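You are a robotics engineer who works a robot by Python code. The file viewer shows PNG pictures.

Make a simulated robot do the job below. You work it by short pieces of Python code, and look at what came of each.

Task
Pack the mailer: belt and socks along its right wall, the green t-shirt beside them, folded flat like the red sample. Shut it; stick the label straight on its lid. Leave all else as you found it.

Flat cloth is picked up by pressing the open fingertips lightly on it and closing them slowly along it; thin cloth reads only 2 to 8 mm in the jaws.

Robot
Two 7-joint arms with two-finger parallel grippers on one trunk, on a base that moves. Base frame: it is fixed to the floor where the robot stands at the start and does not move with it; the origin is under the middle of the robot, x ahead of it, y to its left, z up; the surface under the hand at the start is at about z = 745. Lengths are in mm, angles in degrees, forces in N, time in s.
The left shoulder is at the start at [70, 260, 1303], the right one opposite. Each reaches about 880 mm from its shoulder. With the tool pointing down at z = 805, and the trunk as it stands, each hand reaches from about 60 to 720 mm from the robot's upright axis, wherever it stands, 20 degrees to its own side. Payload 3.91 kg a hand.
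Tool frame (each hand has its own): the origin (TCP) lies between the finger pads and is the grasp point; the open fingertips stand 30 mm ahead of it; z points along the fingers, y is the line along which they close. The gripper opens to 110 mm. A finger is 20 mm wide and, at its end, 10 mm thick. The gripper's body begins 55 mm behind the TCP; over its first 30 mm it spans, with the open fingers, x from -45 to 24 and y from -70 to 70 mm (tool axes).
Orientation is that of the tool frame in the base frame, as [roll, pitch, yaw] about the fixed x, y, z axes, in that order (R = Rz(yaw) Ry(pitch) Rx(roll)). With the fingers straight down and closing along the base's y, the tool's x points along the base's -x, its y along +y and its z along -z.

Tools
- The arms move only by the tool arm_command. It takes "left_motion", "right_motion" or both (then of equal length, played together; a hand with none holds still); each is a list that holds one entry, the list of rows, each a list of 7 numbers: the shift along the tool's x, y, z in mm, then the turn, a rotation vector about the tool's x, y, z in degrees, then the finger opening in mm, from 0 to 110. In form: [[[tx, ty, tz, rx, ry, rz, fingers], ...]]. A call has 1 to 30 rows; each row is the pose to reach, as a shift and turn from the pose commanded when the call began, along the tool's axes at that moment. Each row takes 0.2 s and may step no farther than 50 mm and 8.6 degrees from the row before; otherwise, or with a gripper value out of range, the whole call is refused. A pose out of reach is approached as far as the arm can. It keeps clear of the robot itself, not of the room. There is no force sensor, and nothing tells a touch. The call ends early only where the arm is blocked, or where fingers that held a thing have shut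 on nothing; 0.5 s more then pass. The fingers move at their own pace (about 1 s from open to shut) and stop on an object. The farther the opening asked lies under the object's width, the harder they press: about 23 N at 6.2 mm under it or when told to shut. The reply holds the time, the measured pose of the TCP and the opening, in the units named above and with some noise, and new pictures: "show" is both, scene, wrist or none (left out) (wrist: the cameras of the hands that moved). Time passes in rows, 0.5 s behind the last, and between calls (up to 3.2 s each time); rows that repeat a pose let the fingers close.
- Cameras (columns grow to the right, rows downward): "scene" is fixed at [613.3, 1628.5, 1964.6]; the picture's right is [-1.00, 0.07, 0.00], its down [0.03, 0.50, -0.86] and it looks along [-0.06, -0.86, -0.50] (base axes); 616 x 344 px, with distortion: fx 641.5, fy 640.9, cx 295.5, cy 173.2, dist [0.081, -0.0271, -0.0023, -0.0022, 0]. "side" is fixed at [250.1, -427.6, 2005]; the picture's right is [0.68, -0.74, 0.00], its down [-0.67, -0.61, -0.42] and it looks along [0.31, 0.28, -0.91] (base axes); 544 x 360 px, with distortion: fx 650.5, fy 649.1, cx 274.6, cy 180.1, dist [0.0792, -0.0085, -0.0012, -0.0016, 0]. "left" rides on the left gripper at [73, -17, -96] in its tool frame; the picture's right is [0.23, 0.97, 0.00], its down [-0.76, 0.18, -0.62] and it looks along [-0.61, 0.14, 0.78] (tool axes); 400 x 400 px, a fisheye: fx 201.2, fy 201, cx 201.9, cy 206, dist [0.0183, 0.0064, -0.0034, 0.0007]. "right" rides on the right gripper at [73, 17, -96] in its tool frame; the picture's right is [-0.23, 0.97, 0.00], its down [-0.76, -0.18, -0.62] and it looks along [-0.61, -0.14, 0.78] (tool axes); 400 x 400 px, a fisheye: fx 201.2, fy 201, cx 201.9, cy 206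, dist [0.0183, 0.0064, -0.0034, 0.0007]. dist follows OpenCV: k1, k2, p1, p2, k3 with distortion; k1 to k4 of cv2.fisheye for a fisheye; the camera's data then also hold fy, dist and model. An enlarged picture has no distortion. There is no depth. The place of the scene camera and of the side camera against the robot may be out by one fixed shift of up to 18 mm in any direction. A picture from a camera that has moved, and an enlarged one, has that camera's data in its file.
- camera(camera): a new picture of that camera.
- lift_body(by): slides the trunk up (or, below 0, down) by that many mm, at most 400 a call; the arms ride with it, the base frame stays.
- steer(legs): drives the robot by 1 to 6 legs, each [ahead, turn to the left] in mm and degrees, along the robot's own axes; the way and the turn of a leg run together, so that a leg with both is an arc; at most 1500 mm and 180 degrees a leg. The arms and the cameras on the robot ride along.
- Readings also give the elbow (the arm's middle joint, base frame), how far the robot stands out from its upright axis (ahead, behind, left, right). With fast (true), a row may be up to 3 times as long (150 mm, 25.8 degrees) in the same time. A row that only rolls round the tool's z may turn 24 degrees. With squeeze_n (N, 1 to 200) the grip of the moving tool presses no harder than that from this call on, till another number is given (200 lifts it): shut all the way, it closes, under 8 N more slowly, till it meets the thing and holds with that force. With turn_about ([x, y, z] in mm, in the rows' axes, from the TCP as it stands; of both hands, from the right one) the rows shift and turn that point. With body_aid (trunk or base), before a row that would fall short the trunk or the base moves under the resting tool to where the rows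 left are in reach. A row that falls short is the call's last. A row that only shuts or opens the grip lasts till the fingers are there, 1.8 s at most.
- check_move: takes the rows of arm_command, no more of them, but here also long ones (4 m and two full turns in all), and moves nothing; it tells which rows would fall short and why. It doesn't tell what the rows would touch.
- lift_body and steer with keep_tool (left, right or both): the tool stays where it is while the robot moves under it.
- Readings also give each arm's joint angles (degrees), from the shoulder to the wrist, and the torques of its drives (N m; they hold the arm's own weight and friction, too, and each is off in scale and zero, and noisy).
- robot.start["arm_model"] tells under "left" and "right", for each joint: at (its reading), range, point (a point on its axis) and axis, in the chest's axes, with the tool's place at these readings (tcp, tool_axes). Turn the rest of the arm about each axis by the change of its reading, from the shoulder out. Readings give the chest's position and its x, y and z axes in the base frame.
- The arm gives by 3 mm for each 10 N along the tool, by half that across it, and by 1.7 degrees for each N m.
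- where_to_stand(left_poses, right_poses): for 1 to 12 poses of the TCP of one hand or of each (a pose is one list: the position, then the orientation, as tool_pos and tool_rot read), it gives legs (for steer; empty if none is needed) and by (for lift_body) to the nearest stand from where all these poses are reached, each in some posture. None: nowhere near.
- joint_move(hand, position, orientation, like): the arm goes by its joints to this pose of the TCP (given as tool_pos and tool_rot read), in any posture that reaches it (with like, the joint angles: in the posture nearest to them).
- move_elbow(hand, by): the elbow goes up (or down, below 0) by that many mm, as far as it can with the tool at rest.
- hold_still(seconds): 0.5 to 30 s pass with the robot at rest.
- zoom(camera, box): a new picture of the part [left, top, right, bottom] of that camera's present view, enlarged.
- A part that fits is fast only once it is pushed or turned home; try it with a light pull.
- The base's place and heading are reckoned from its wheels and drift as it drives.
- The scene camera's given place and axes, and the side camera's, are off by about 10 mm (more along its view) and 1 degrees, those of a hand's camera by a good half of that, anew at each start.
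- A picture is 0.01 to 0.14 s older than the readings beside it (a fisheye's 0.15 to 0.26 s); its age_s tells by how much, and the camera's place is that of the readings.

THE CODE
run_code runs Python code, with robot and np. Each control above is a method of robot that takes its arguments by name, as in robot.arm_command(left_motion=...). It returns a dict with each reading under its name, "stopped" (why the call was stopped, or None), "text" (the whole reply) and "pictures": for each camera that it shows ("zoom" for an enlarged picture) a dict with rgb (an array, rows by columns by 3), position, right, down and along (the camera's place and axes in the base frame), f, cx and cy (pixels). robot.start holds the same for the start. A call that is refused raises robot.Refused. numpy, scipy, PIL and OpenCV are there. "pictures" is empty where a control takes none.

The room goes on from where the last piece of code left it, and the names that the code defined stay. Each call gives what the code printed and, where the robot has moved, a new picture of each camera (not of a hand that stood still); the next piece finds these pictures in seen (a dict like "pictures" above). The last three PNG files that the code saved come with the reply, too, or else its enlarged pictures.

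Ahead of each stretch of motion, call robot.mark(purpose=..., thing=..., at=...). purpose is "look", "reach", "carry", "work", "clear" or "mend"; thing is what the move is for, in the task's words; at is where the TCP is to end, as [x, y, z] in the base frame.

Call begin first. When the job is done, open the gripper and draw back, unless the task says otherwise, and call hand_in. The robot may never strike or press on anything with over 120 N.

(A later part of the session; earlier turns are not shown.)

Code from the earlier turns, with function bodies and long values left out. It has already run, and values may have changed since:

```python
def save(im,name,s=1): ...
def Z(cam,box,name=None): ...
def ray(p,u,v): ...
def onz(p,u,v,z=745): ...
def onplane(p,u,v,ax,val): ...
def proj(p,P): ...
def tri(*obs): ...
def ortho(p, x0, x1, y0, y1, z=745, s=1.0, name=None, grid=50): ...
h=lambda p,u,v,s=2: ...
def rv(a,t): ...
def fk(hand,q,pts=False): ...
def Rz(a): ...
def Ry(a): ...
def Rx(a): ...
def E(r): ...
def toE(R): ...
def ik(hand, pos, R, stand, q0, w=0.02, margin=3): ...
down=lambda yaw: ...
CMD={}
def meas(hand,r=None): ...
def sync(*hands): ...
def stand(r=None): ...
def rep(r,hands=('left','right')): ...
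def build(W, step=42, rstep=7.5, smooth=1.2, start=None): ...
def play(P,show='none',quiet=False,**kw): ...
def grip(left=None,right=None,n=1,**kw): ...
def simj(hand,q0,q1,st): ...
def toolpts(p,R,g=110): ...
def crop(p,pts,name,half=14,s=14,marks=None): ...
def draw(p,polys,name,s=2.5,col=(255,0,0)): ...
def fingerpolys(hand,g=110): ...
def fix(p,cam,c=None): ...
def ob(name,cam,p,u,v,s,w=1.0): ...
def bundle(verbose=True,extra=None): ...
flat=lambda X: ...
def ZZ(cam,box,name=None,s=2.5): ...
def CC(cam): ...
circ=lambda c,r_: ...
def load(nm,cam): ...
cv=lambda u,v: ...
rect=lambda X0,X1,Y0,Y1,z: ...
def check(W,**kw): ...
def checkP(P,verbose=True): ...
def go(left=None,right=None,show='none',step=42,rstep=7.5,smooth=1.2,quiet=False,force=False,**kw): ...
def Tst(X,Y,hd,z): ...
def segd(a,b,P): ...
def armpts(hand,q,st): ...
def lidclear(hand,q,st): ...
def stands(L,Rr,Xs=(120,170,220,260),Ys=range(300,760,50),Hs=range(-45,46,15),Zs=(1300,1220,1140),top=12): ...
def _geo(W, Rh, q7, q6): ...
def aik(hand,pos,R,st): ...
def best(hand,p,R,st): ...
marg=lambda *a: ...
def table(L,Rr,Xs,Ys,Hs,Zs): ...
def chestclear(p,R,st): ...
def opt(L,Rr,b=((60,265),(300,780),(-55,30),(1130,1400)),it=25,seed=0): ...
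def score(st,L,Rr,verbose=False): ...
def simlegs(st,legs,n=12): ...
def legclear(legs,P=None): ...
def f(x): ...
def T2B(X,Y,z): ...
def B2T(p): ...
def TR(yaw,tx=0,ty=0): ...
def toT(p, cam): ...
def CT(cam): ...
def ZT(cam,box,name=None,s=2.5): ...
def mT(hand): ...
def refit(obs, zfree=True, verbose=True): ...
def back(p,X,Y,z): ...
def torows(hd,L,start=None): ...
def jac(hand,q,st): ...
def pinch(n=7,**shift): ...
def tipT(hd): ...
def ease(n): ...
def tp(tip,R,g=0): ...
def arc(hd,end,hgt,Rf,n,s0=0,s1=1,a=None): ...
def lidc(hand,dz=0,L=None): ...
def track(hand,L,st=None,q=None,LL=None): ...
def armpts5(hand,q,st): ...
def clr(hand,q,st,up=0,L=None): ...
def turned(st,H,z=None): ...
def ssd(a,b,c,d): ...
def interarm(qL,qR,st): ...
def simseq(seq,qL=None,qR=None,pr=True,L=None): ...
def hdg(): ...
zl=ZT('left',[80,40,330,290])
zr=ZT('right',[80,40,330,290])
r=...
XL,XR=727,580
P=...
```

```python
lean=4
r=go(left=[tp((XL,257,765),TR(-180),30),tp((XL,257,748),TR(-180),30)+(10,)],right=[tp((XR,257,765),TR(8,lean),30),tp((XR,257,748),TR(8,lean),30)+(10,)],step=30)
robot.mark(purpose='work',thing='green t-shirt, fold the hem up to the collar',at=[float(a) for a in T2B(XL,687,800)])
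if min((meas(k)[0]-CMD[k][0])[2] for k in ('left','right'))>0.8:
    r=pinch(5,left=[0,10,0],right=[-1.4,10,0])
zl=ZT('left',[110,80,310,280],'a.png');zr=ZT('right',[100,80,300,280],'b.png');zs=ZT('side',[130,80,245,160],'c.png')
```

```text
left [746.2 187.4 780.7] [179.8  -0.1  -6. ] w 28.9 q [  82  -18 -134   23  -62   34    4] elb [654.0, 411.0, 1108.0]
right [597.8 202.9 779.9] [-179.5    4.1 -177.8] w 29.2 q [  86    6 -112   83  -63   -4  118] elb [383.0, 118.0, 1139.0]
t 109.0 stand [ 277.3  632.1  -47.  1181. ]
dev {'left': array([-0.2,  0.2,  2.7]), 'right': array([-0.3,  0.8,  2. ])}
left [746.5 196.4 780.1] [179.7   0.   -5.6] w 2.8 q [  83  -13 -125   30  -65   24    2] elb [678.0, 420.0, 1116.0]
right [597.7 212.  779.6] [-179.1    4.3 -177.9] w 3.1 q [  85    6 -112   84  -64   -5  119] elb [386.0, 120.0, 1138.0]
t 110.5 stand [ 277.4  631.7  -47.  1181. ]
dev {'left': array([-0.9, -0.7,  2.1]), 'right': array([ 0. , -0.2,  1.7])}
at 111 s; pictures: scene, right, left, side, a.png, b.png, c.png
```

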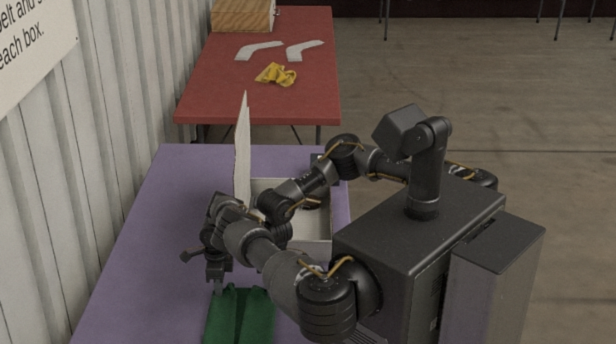

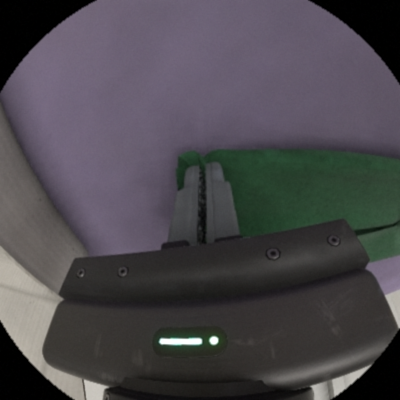

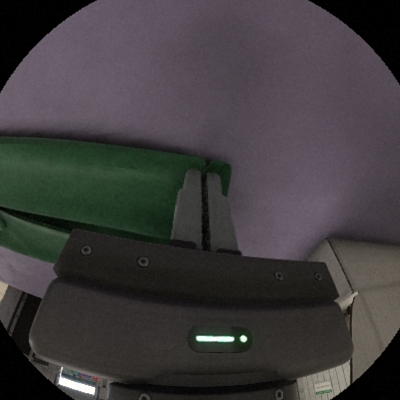

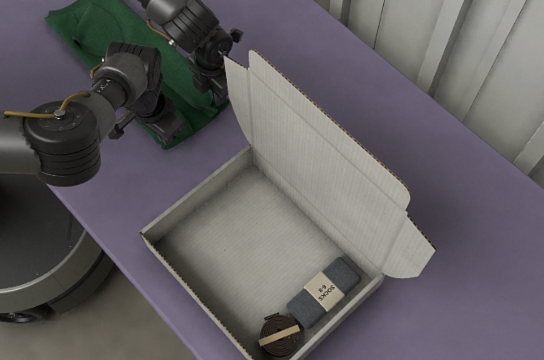

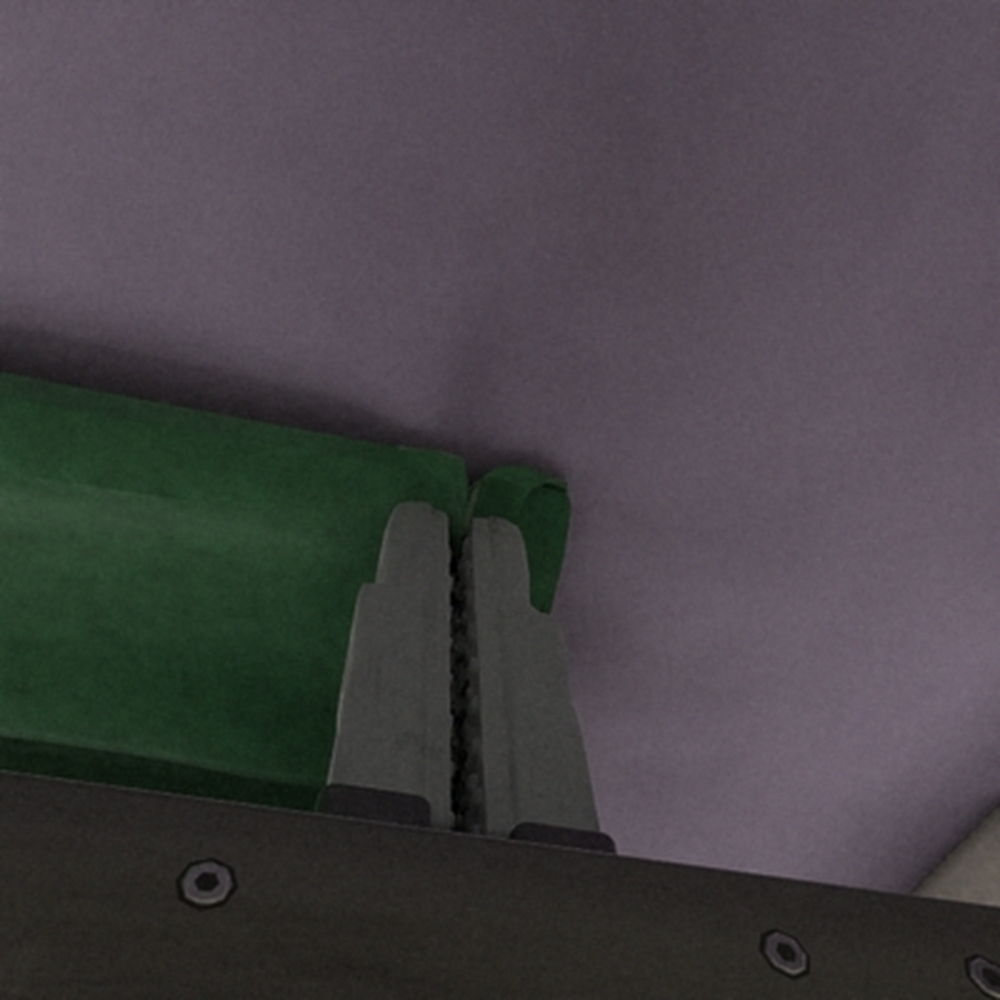

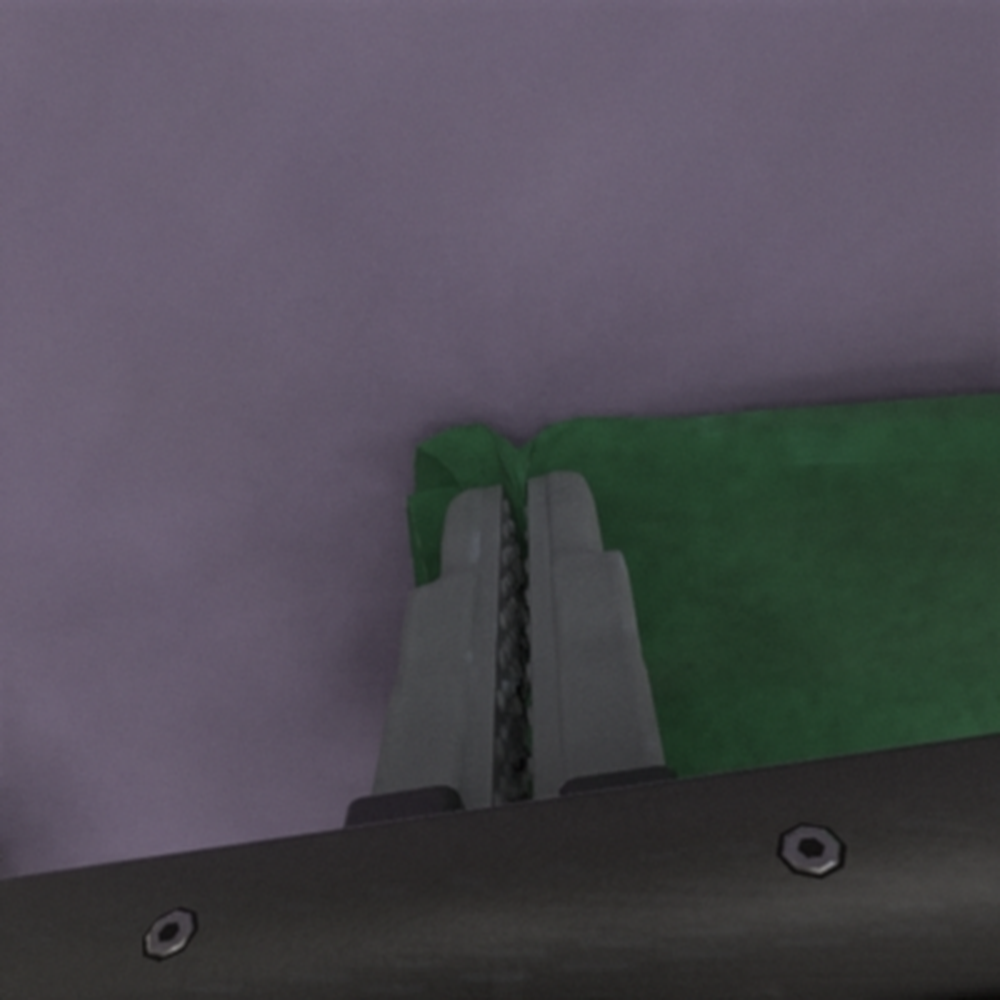

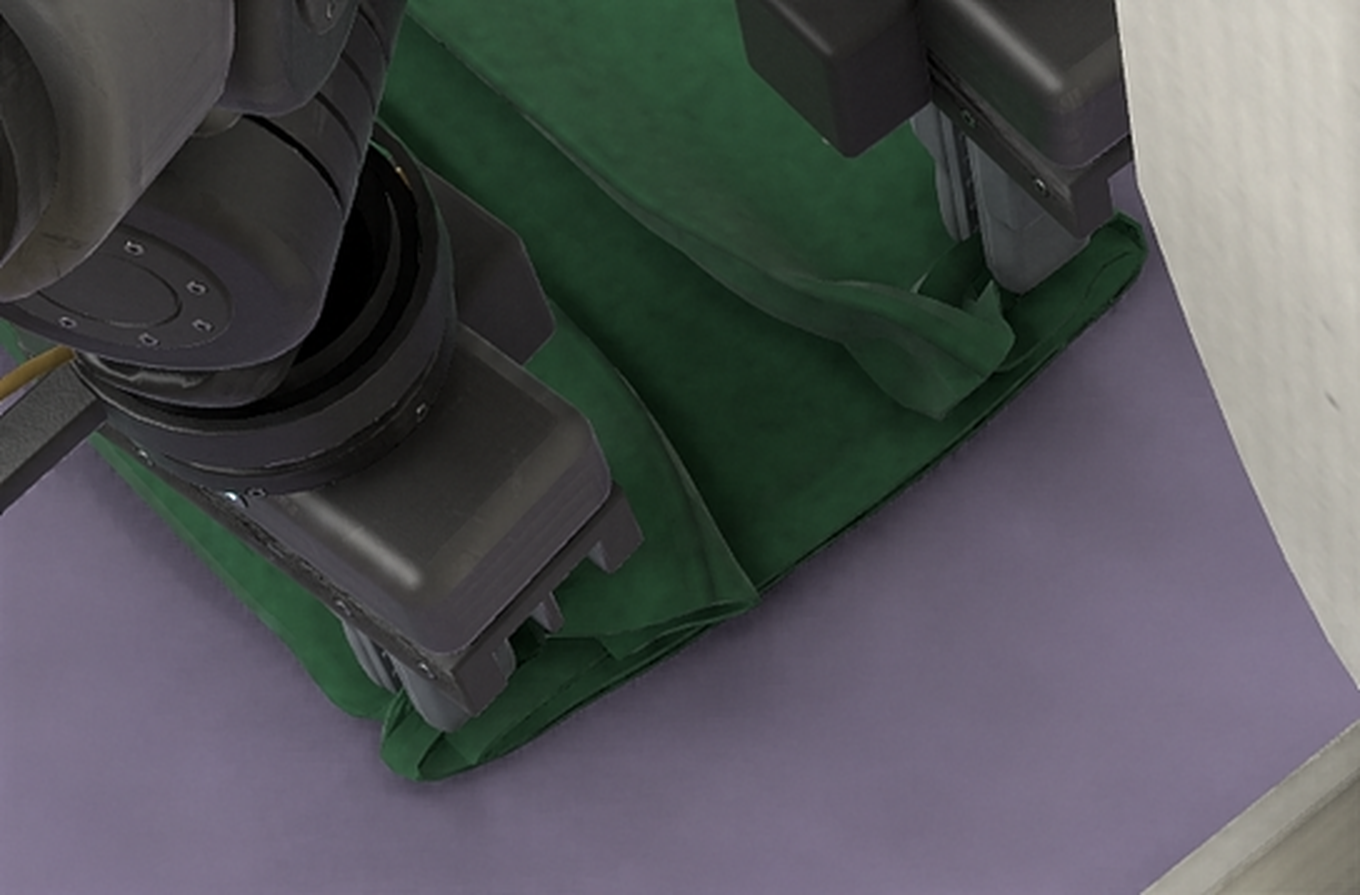

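```python
def hf(s,tilt=10,psi=30):
    th=np.pi*s;c=0.75*(1-np.cos(th))/2+0.25*s;Y=267+(685-267)*c;z=749+(772-749)*c+175*np.sin(th);w=psi*min(1,s/0.7)
    return tp((XL,Y,z),TR(-180+w*0.6,0,-tilt*s)),tp((XR-1,Y,z),TR(8+w,lean,-tilt*s))
def hfP(s0,s1,n):
    L=[hf(s0+(s1-s0)*e) for e in ease(n)];return {'left':[a[0] for a in L],'right':[a[1] for a in L]}
P=hfP(0,0.44,12)
if checkP(P):
    r=play(P)
    zl=ZT('left',[60,40,340,320],'a.png');zr=ZT('right',[60,40,340,320],'b.png');zs=ZT('side',[40,0,245,150],'c.png')
```

```text
12 rows: every row is in reach
left [765.3 372.5 960.3] [175.5   0.9   5.5] w 2.8 q [ 108   26 -110  106  -70   10   42] elb [851.0, 609.0, 1281.0]
right [616.2 387.3 960.5] [-174.5    1.5 -159.1] w 2.9 q [ 110  -14 -103  100  -72   11  136] elb [455.0, 234.0, 1297.0]
t 113.4 stand [ 278.7  631.6  -47.  1180.5]
dev {'left': array([ 0.2,  0.6, -0.1]), 'right': array([0.5, 0.3, 0.2])}
at 114 s; pictures: scene, right, left, side, a.png, b.png, c.png
```

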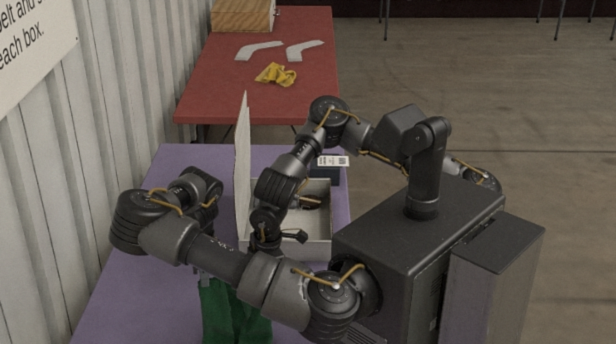

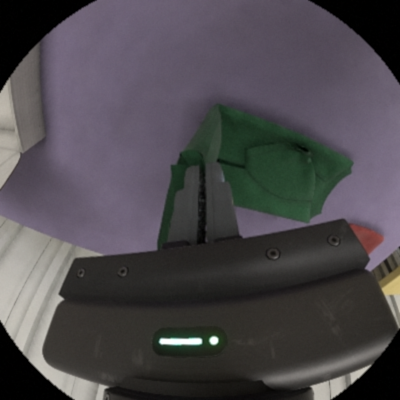

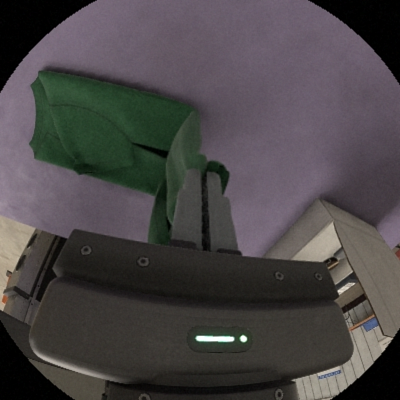

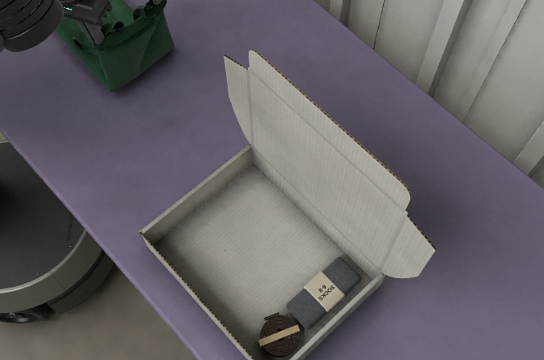

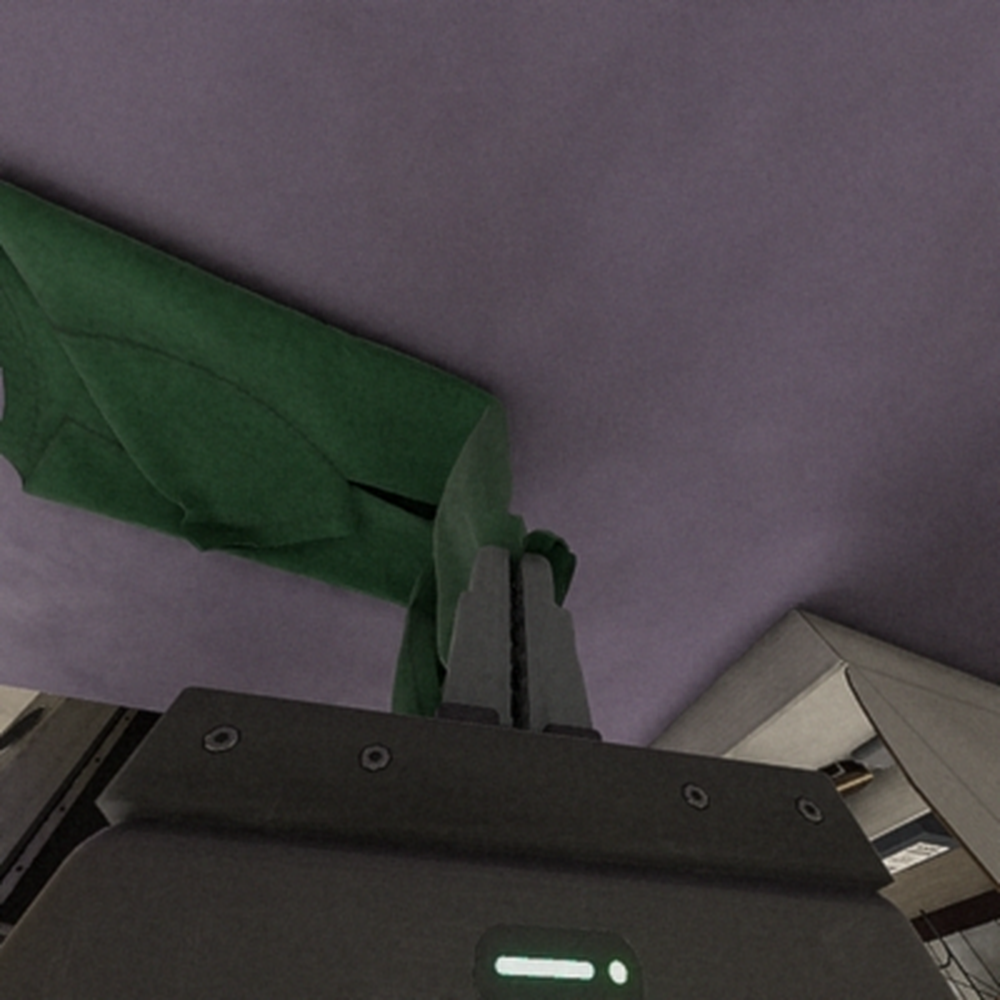

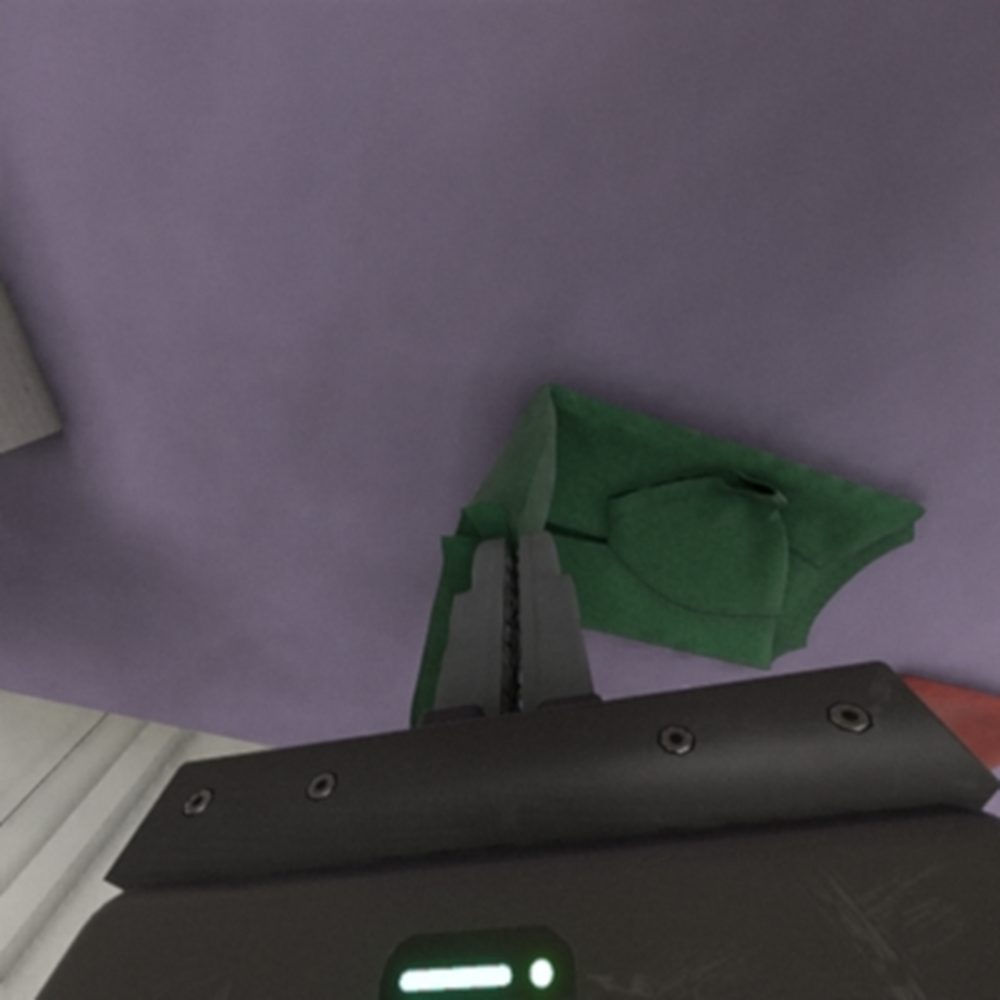

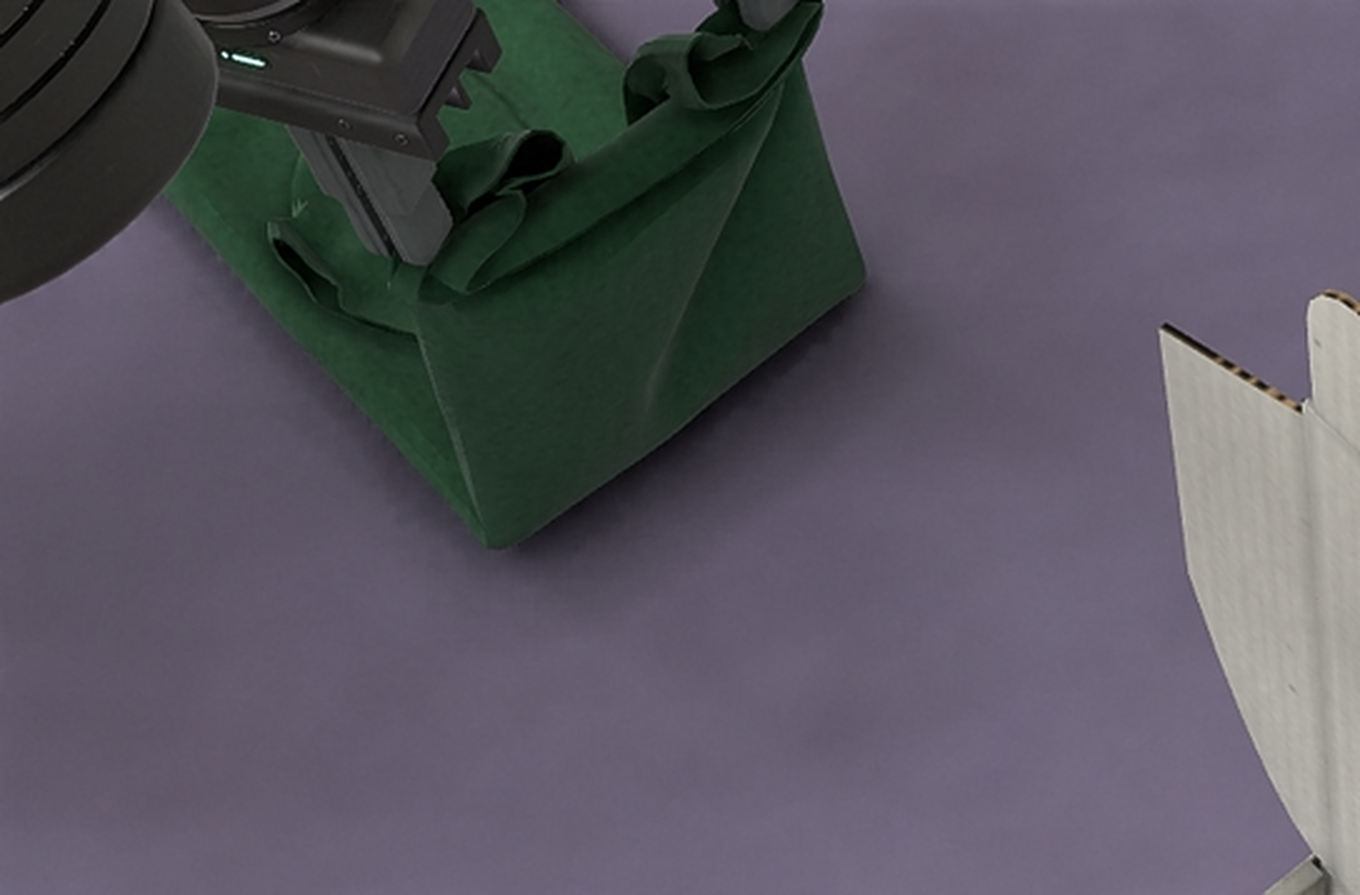

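```python
r=robot.steer(legs=[[0,float(-21-hdg())]],keep_tool='both');rep(r);print(hdg());sync();print(tipT('left'),tipT('right'),B2T(hf(.44)[0][0]),B2T(hf(.44)[1][0]))
for s1 in (1.0,0.8,0.72):
    P=hfP(0.44,s1,8)
    if checkP(P): break
print(s1)
```

```text
left [767.7 376.8 959.9] [175.6   0.9   6.1] w 2.8 q [ 106   -2 -110   79  -68   19   25] elb [763.0, 633.0, 1277.0]
right [618.7 390.7 960.3] [-174.3    1.6 -158.4] w 2.9 q [ 109    6 -104  122  -74    6  157] elb [545.0, 197.0, 1299.0]
t 117.6 stand [ 278.2  631.   -26.1 1181.5]
-20.37217578132908
[729.2 445.4 930. ] [581.6 444.4 930.5] [727.  442.7 960.4] [576.9 442.7 960.3]
8 rows: right hand would fall short: row 5, 6, 7, 8 (row 5: joint 2, 5 at its end (1 is at the shoulder); short by 24.0 mm and 1.0 degrees; no clear posture reaches the last pose from here; it does with the tool turned by [15.0, -3.0, 1.0] degrees about the base axes; with body_aid the robot looks for a place from which the rows are in reach)
8 rows: right hand would fall short: row 8 (row 8: joint 2, 5 at its end (1 is at the shoulder); short by 13.0 mm and 0.0 degrees; no clear posture reaches the last pose from here; it does with the base -100.0 mm ahead and 0.0 to the left; it does with the tool turned by [13.0, 8.0, 0.0] degrees about the base axes; with body_aid the robot looks for a place from which the rows are in reach)
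8 rows: every row is in reach
0.72
at 118 s; pictures: scene, right, left, side
```

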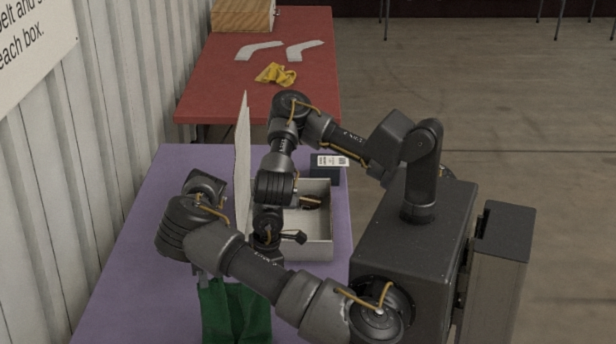

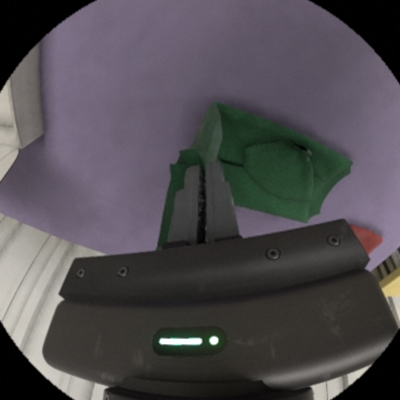

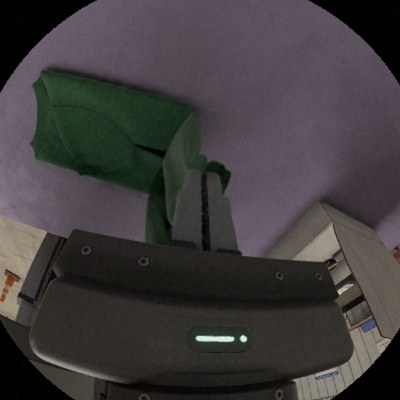

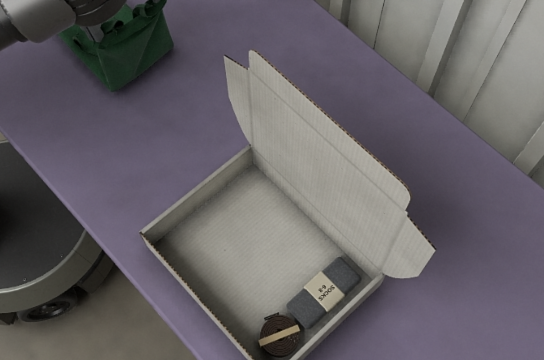

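```python
r=play(P)
seq=[('%.2f'%s,turned(stand(),H))+hf(s) for s,H in [(.72,-14),(.72,-9),(.72,-6),(.8,-6),(.9,-6),(1,-6),(1,-9)]]
_=simseq(seq)
```

```text
left [780.8 531.4 931.9] [173.3   2.   12.3] w 2.8 q [ 104   23 -109  110  -66    5   36] elb [824.0, 787.0, 1260.0]
right [632.  546.6 931.6] [-171.9   -1.2 -148.3] w 2.9 q [ 111  -21 -107  106  -69   10  158] elb [588.0, 369.0, 1297.0]
t 120.0 stand [ 278.3  631.5  -26.2 1182.1]
dev {'left': array([-0.3,  0.3,  0. ]), 'right': array([ 0.2,  0.4, -0.2])}
0.72   L [ 103   15 -108  102  -65    8   30] 0.0 R [ 111  -15 -107  112  -70    9  164] 0.0 inter 154 lid 454 366
0.72   L [ 103    8 -108   96  -65   10   26] 0.0 R [ 110  -11 -108  117  -70    8  169] 0.0 inter 154 lid 454 364
0.72   L [ 103    4 -108   92  -65   12   24] 0.0 R [ 104   -7 -101  119  -80    6  171] 0.0 inter 152 lid 454 332
0.80   L [ 100    9 -110   97  -62    7   22] 0.0 R [ 100  -13 -104  112  -80    4  170] 0.0 inter 154 lid 490 353
0.90   L [  96   14 -113   99  -58    2   19] 0.0 R [  95  -20 -109  102  -78    1  167] 0.0 inter 154 lid 524 373
1.00   L [  90   16 -116   97  -54   -2   14] 0.0 R [  84  -22 -110   91  -83   -7  161] 1.4 inter 154 lid 545 371
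1.00   L [  90   20 -117  100  -54   -4   15] 0.0 R [  83  -22 -108   90  -83   -8  157] 10.7 inter 152 lid 545 355
at 120 s; pictures: scene, right, left, side
```

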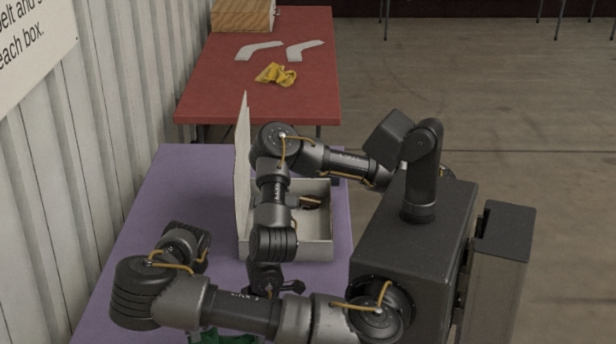

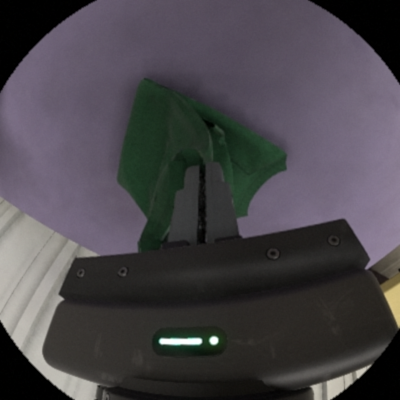

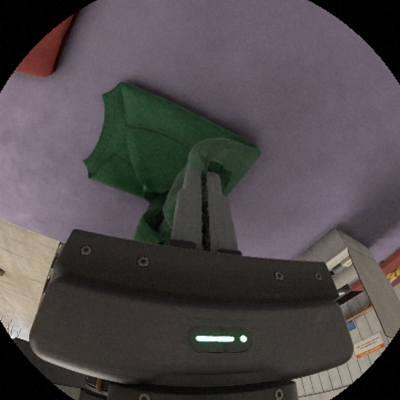

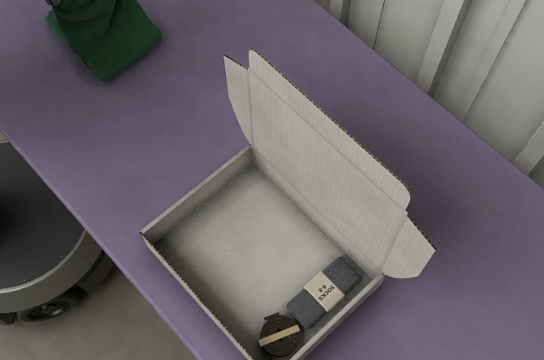

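```python
r=robot.steer(legs=[[0,float(-4-hdg())]],keep_tool='both');rep(r);print(hdg());sync();print(tipT('left'),tipT('right'))
P=hfP(0.72,1,9)
if checkP(P):
    r=play(P)
    zl=ZT('left',[60,40,340,320],'a.png');zr=ZT('right',[60,40,340,320],'b.png');zs=ZT('side',[20,0,200,110],'c.png')
```

```text
left [780.6 529.9 932.1] [173.1   2.3  12.2] w 2.8 q [ 103    1 -108   90  -65   13   22] elb [754.0, 791.0, 1257.0]
right [632.7 546.1 931.6] [-172.    -1.5 -148.1] w 2.9 q [102  -4 -99 121 -84   5 172] elb [675.0, 359.0, 1252.0]
t 123.8 stand [ 278.2  631.8   -9.9 1181.4]
-4.152465829785405
[726.6 597.6 902.3] [579.8 598.9 901.9]
9 rows: every row is in reach
left [789.6 617.6 801.3] [170.5   2.9  12. ] w 2.8 q [  89   14 -116   95  -55   -2   12] elb [771.0, 873.0, 1167.0]
right [640.5 632.4 801.4] [-169.9   -2.9 -148.4] w 2.9 q [  91  -23 -118   95  -72   -1  166] elb [664.0, 478.0, 1178.0]
t 126.2 stand [ 278.5  631.6   -9.9 1184.2]
dev {'left': array([-0.3, -0.6, -0.2]), 'right': array([-0.1, -0.9, -0.1])}
at 127 s; pictures: scene, right, left, side, a.png, b.png, c.png
```

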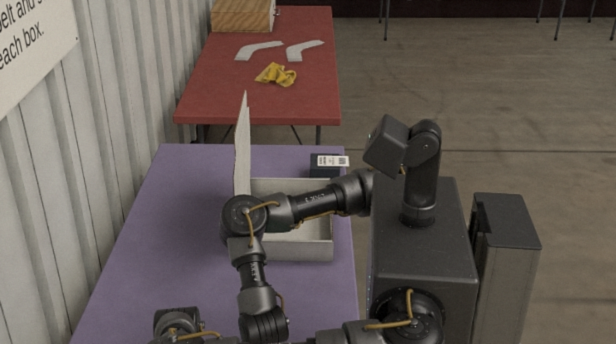

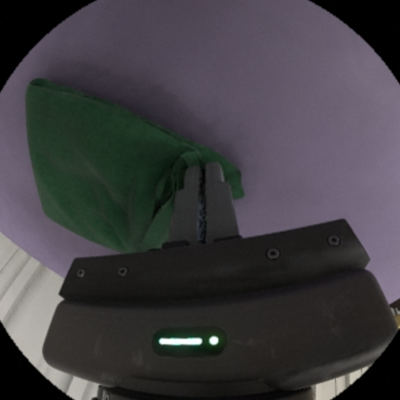

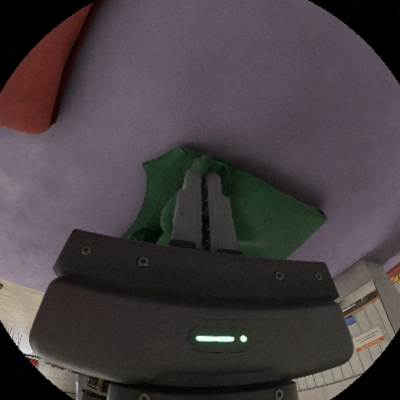

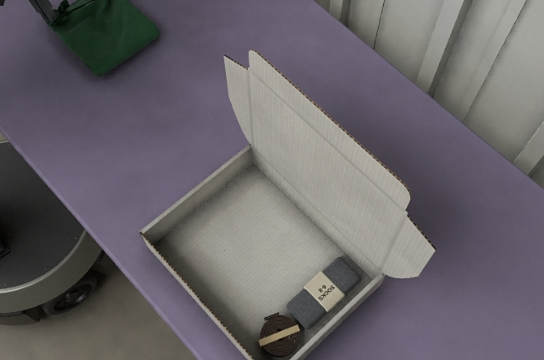

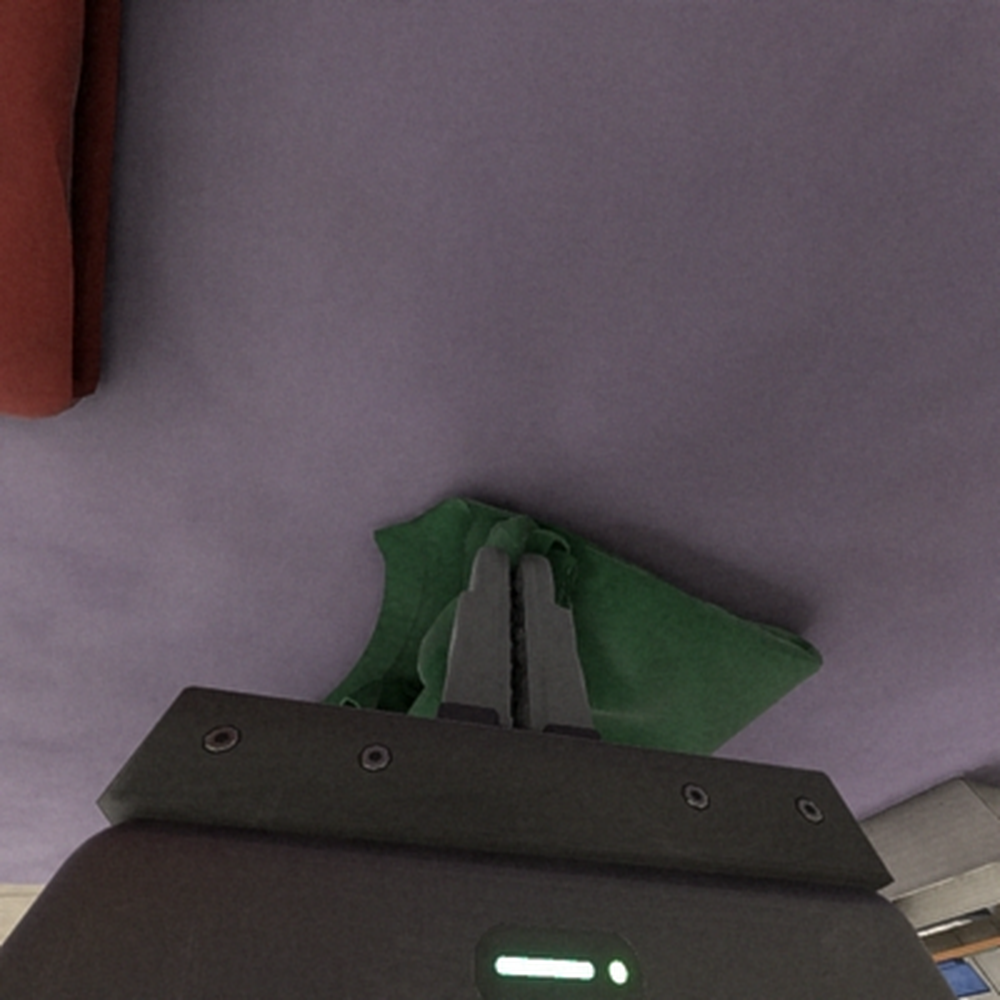

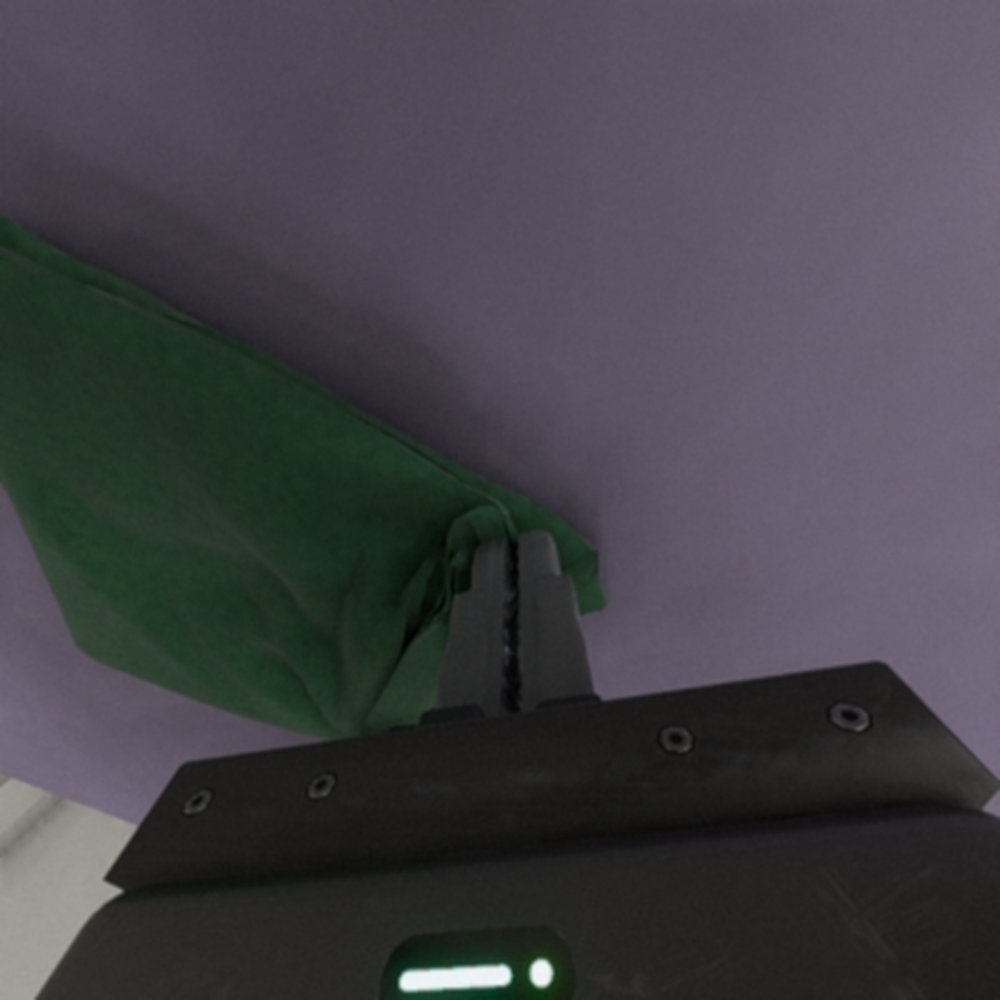

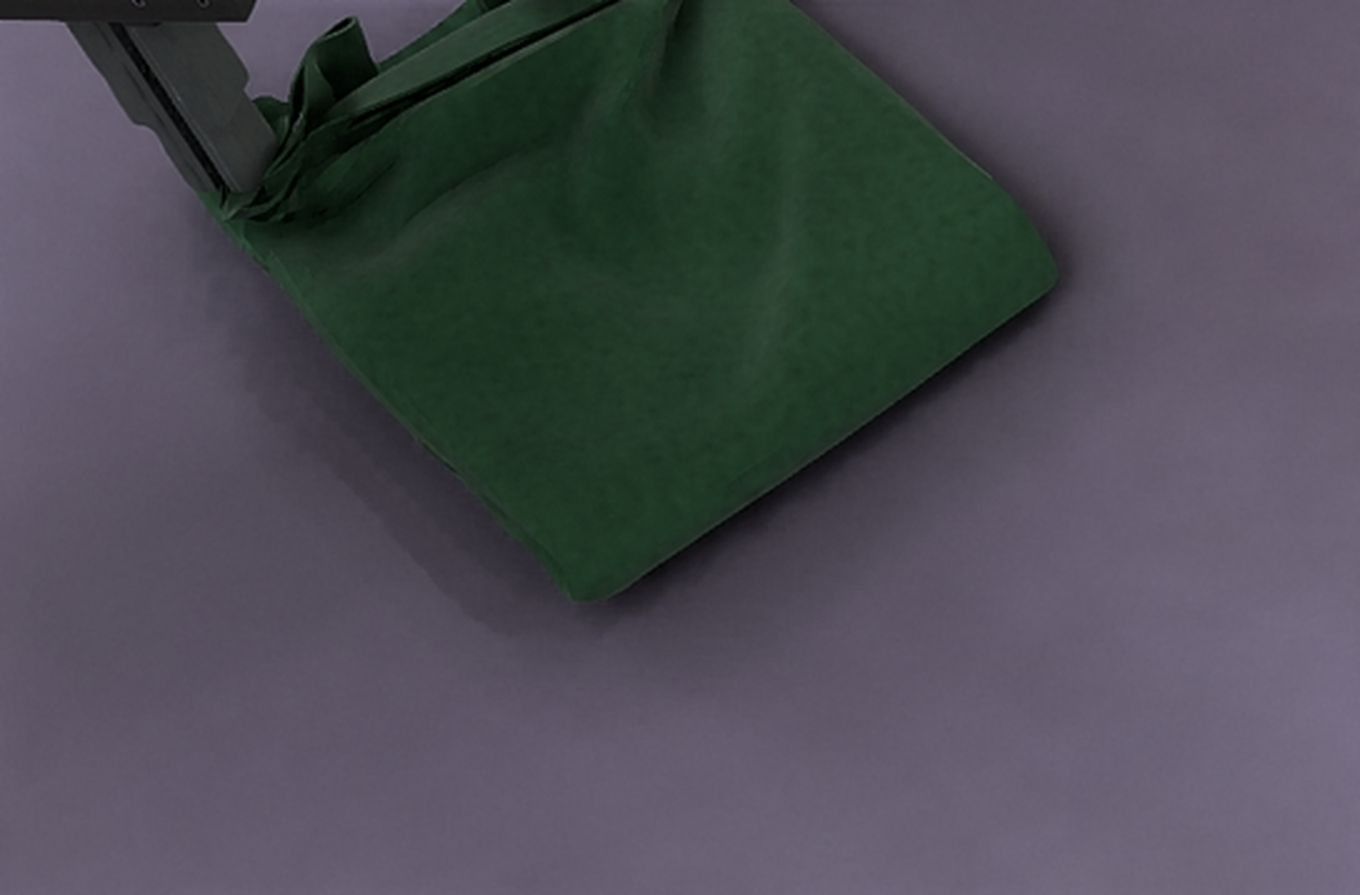

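```python
print([onz(*h(zs,u,v,2.5),z=755) for u,v in((590,600),(1057,282),(820,460),(800,0),(280,275))])
robot.mark(purpose='clear',thing='green t-shirt, hem',at=[float(a) for a in T2B(XL,735,850)])
WL=[tp((XL,690,772),TR(-166,0,-8),22)+(42,3),tp((XL,712,770),TR(-170,0,-2),22)+(12,),tp((XL,742,769),TR(-170,0,4),22)+(12,),tp((XL,745,800),TR(-170,0,6),26),tp((XL,700,860),TR(-172,0,4),40)]
WR=[tp((579,690,772),TR(36,4,-8),22)+(42,3),tp((579,712,770),TR(36,4,0),22)+(12,),tp((579,742,769),TR(36,4,8),22)+(12,),tp((579,745,800),TR(36,4,10),26),tp((570,680,860),TR(38,2,4),40)]
r=go(left=WL,right=WR)
Lp=ZT('left',[60,20,360,320]);Rp_=ZT('right',[20,20,320,320])
_=ortho(Lp,520,800,440,780,z=760,s=3,name='a.png');_=ortho(Rp_,520,800,440,780,z=760,s=3,name='b.png');zs=ZT('side',[20,0,180,100],'c.png')
```

```text
[array([571.2, 494.5, 755. ]), array([746.4, 491.3, 755. ]), array([652.3, 488.1, 755. ]), array([756. , 633.6, 755. ]), array([572.8, 656.8, 755. ])]
left [790.5 625.7 890.1] [-175.9   -0.6    2.3] w 40.4 q [ 102    6 -116   96  -69   10   11] elb [762.0, 823.0, 1249.0]
right [632.  621.7 890.2] [ 178.2    4.1 -148. ] w 39.7 q [  98   -9 -103  114  -71   -3  170] elb [679.0, 388.0, 1221.0]
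t 129.5 stand [ 278.5  631.3   -9.9 1180.4]
dev {'left': array([-0.2, -0.2,  0.2]), 'right': array([ 0.6, -0.1,  0.3])}
at 129 s; pictures: scene, right, left, side, a.png, b.png, c.png
```

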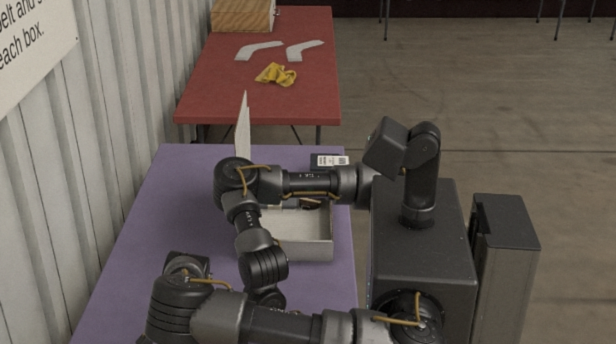

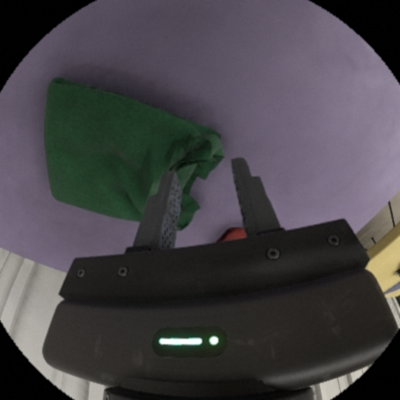

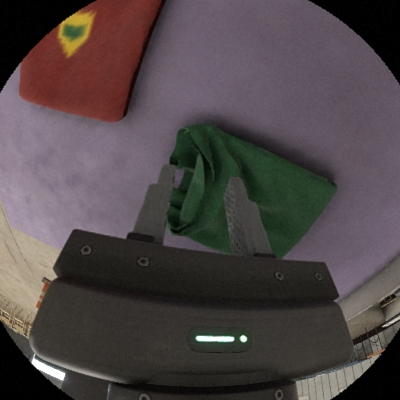

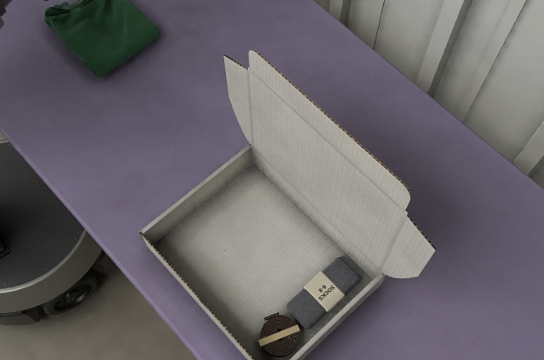

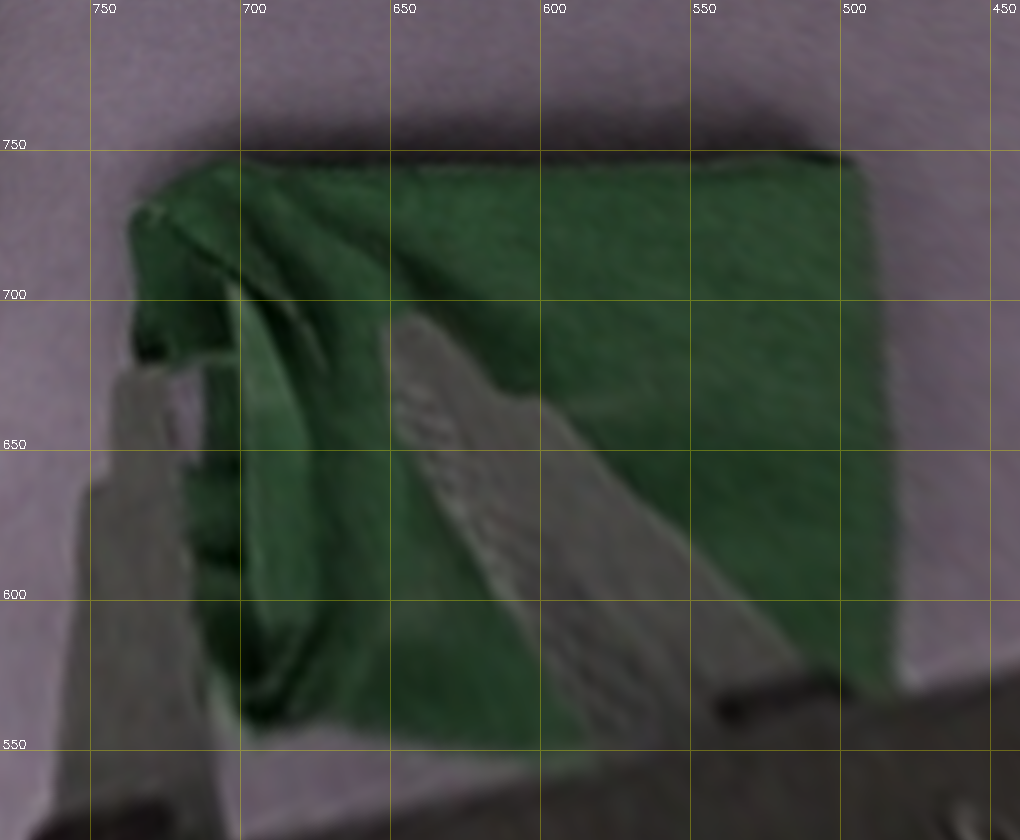

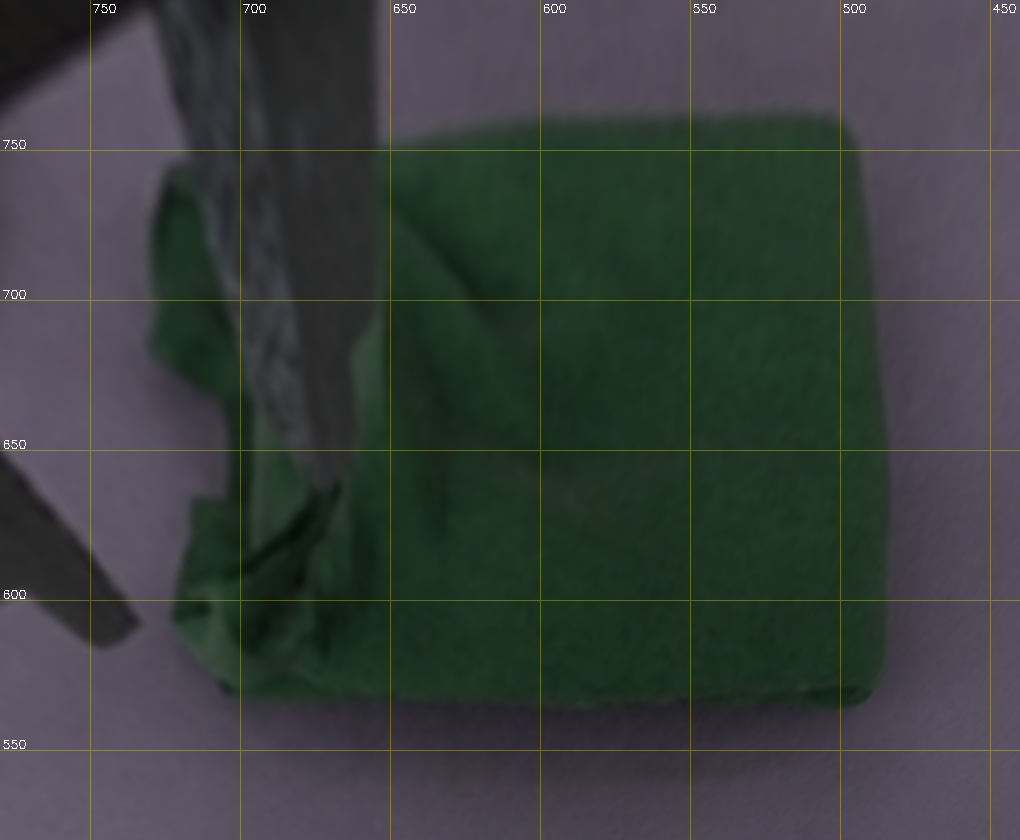

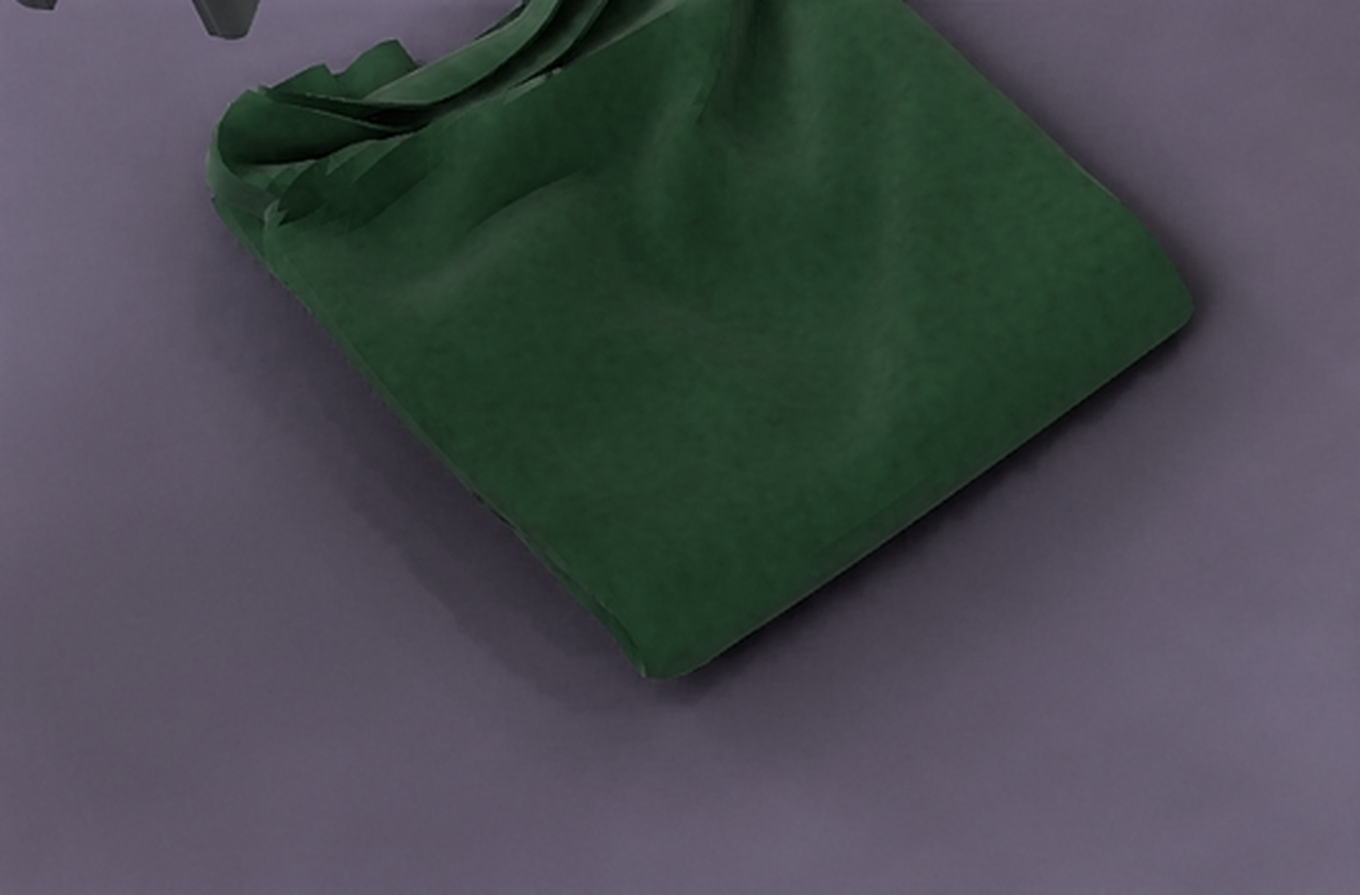

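```python
z1=ZT('left',[150,110,290,250],'a.png');z2=ZT('right',[120,110,250,240],'b.png');z3=ZT('side',[35,0,125,50],'c.png')
```

```text
at 129 s; pictures: a.png, b.png, c.png
```

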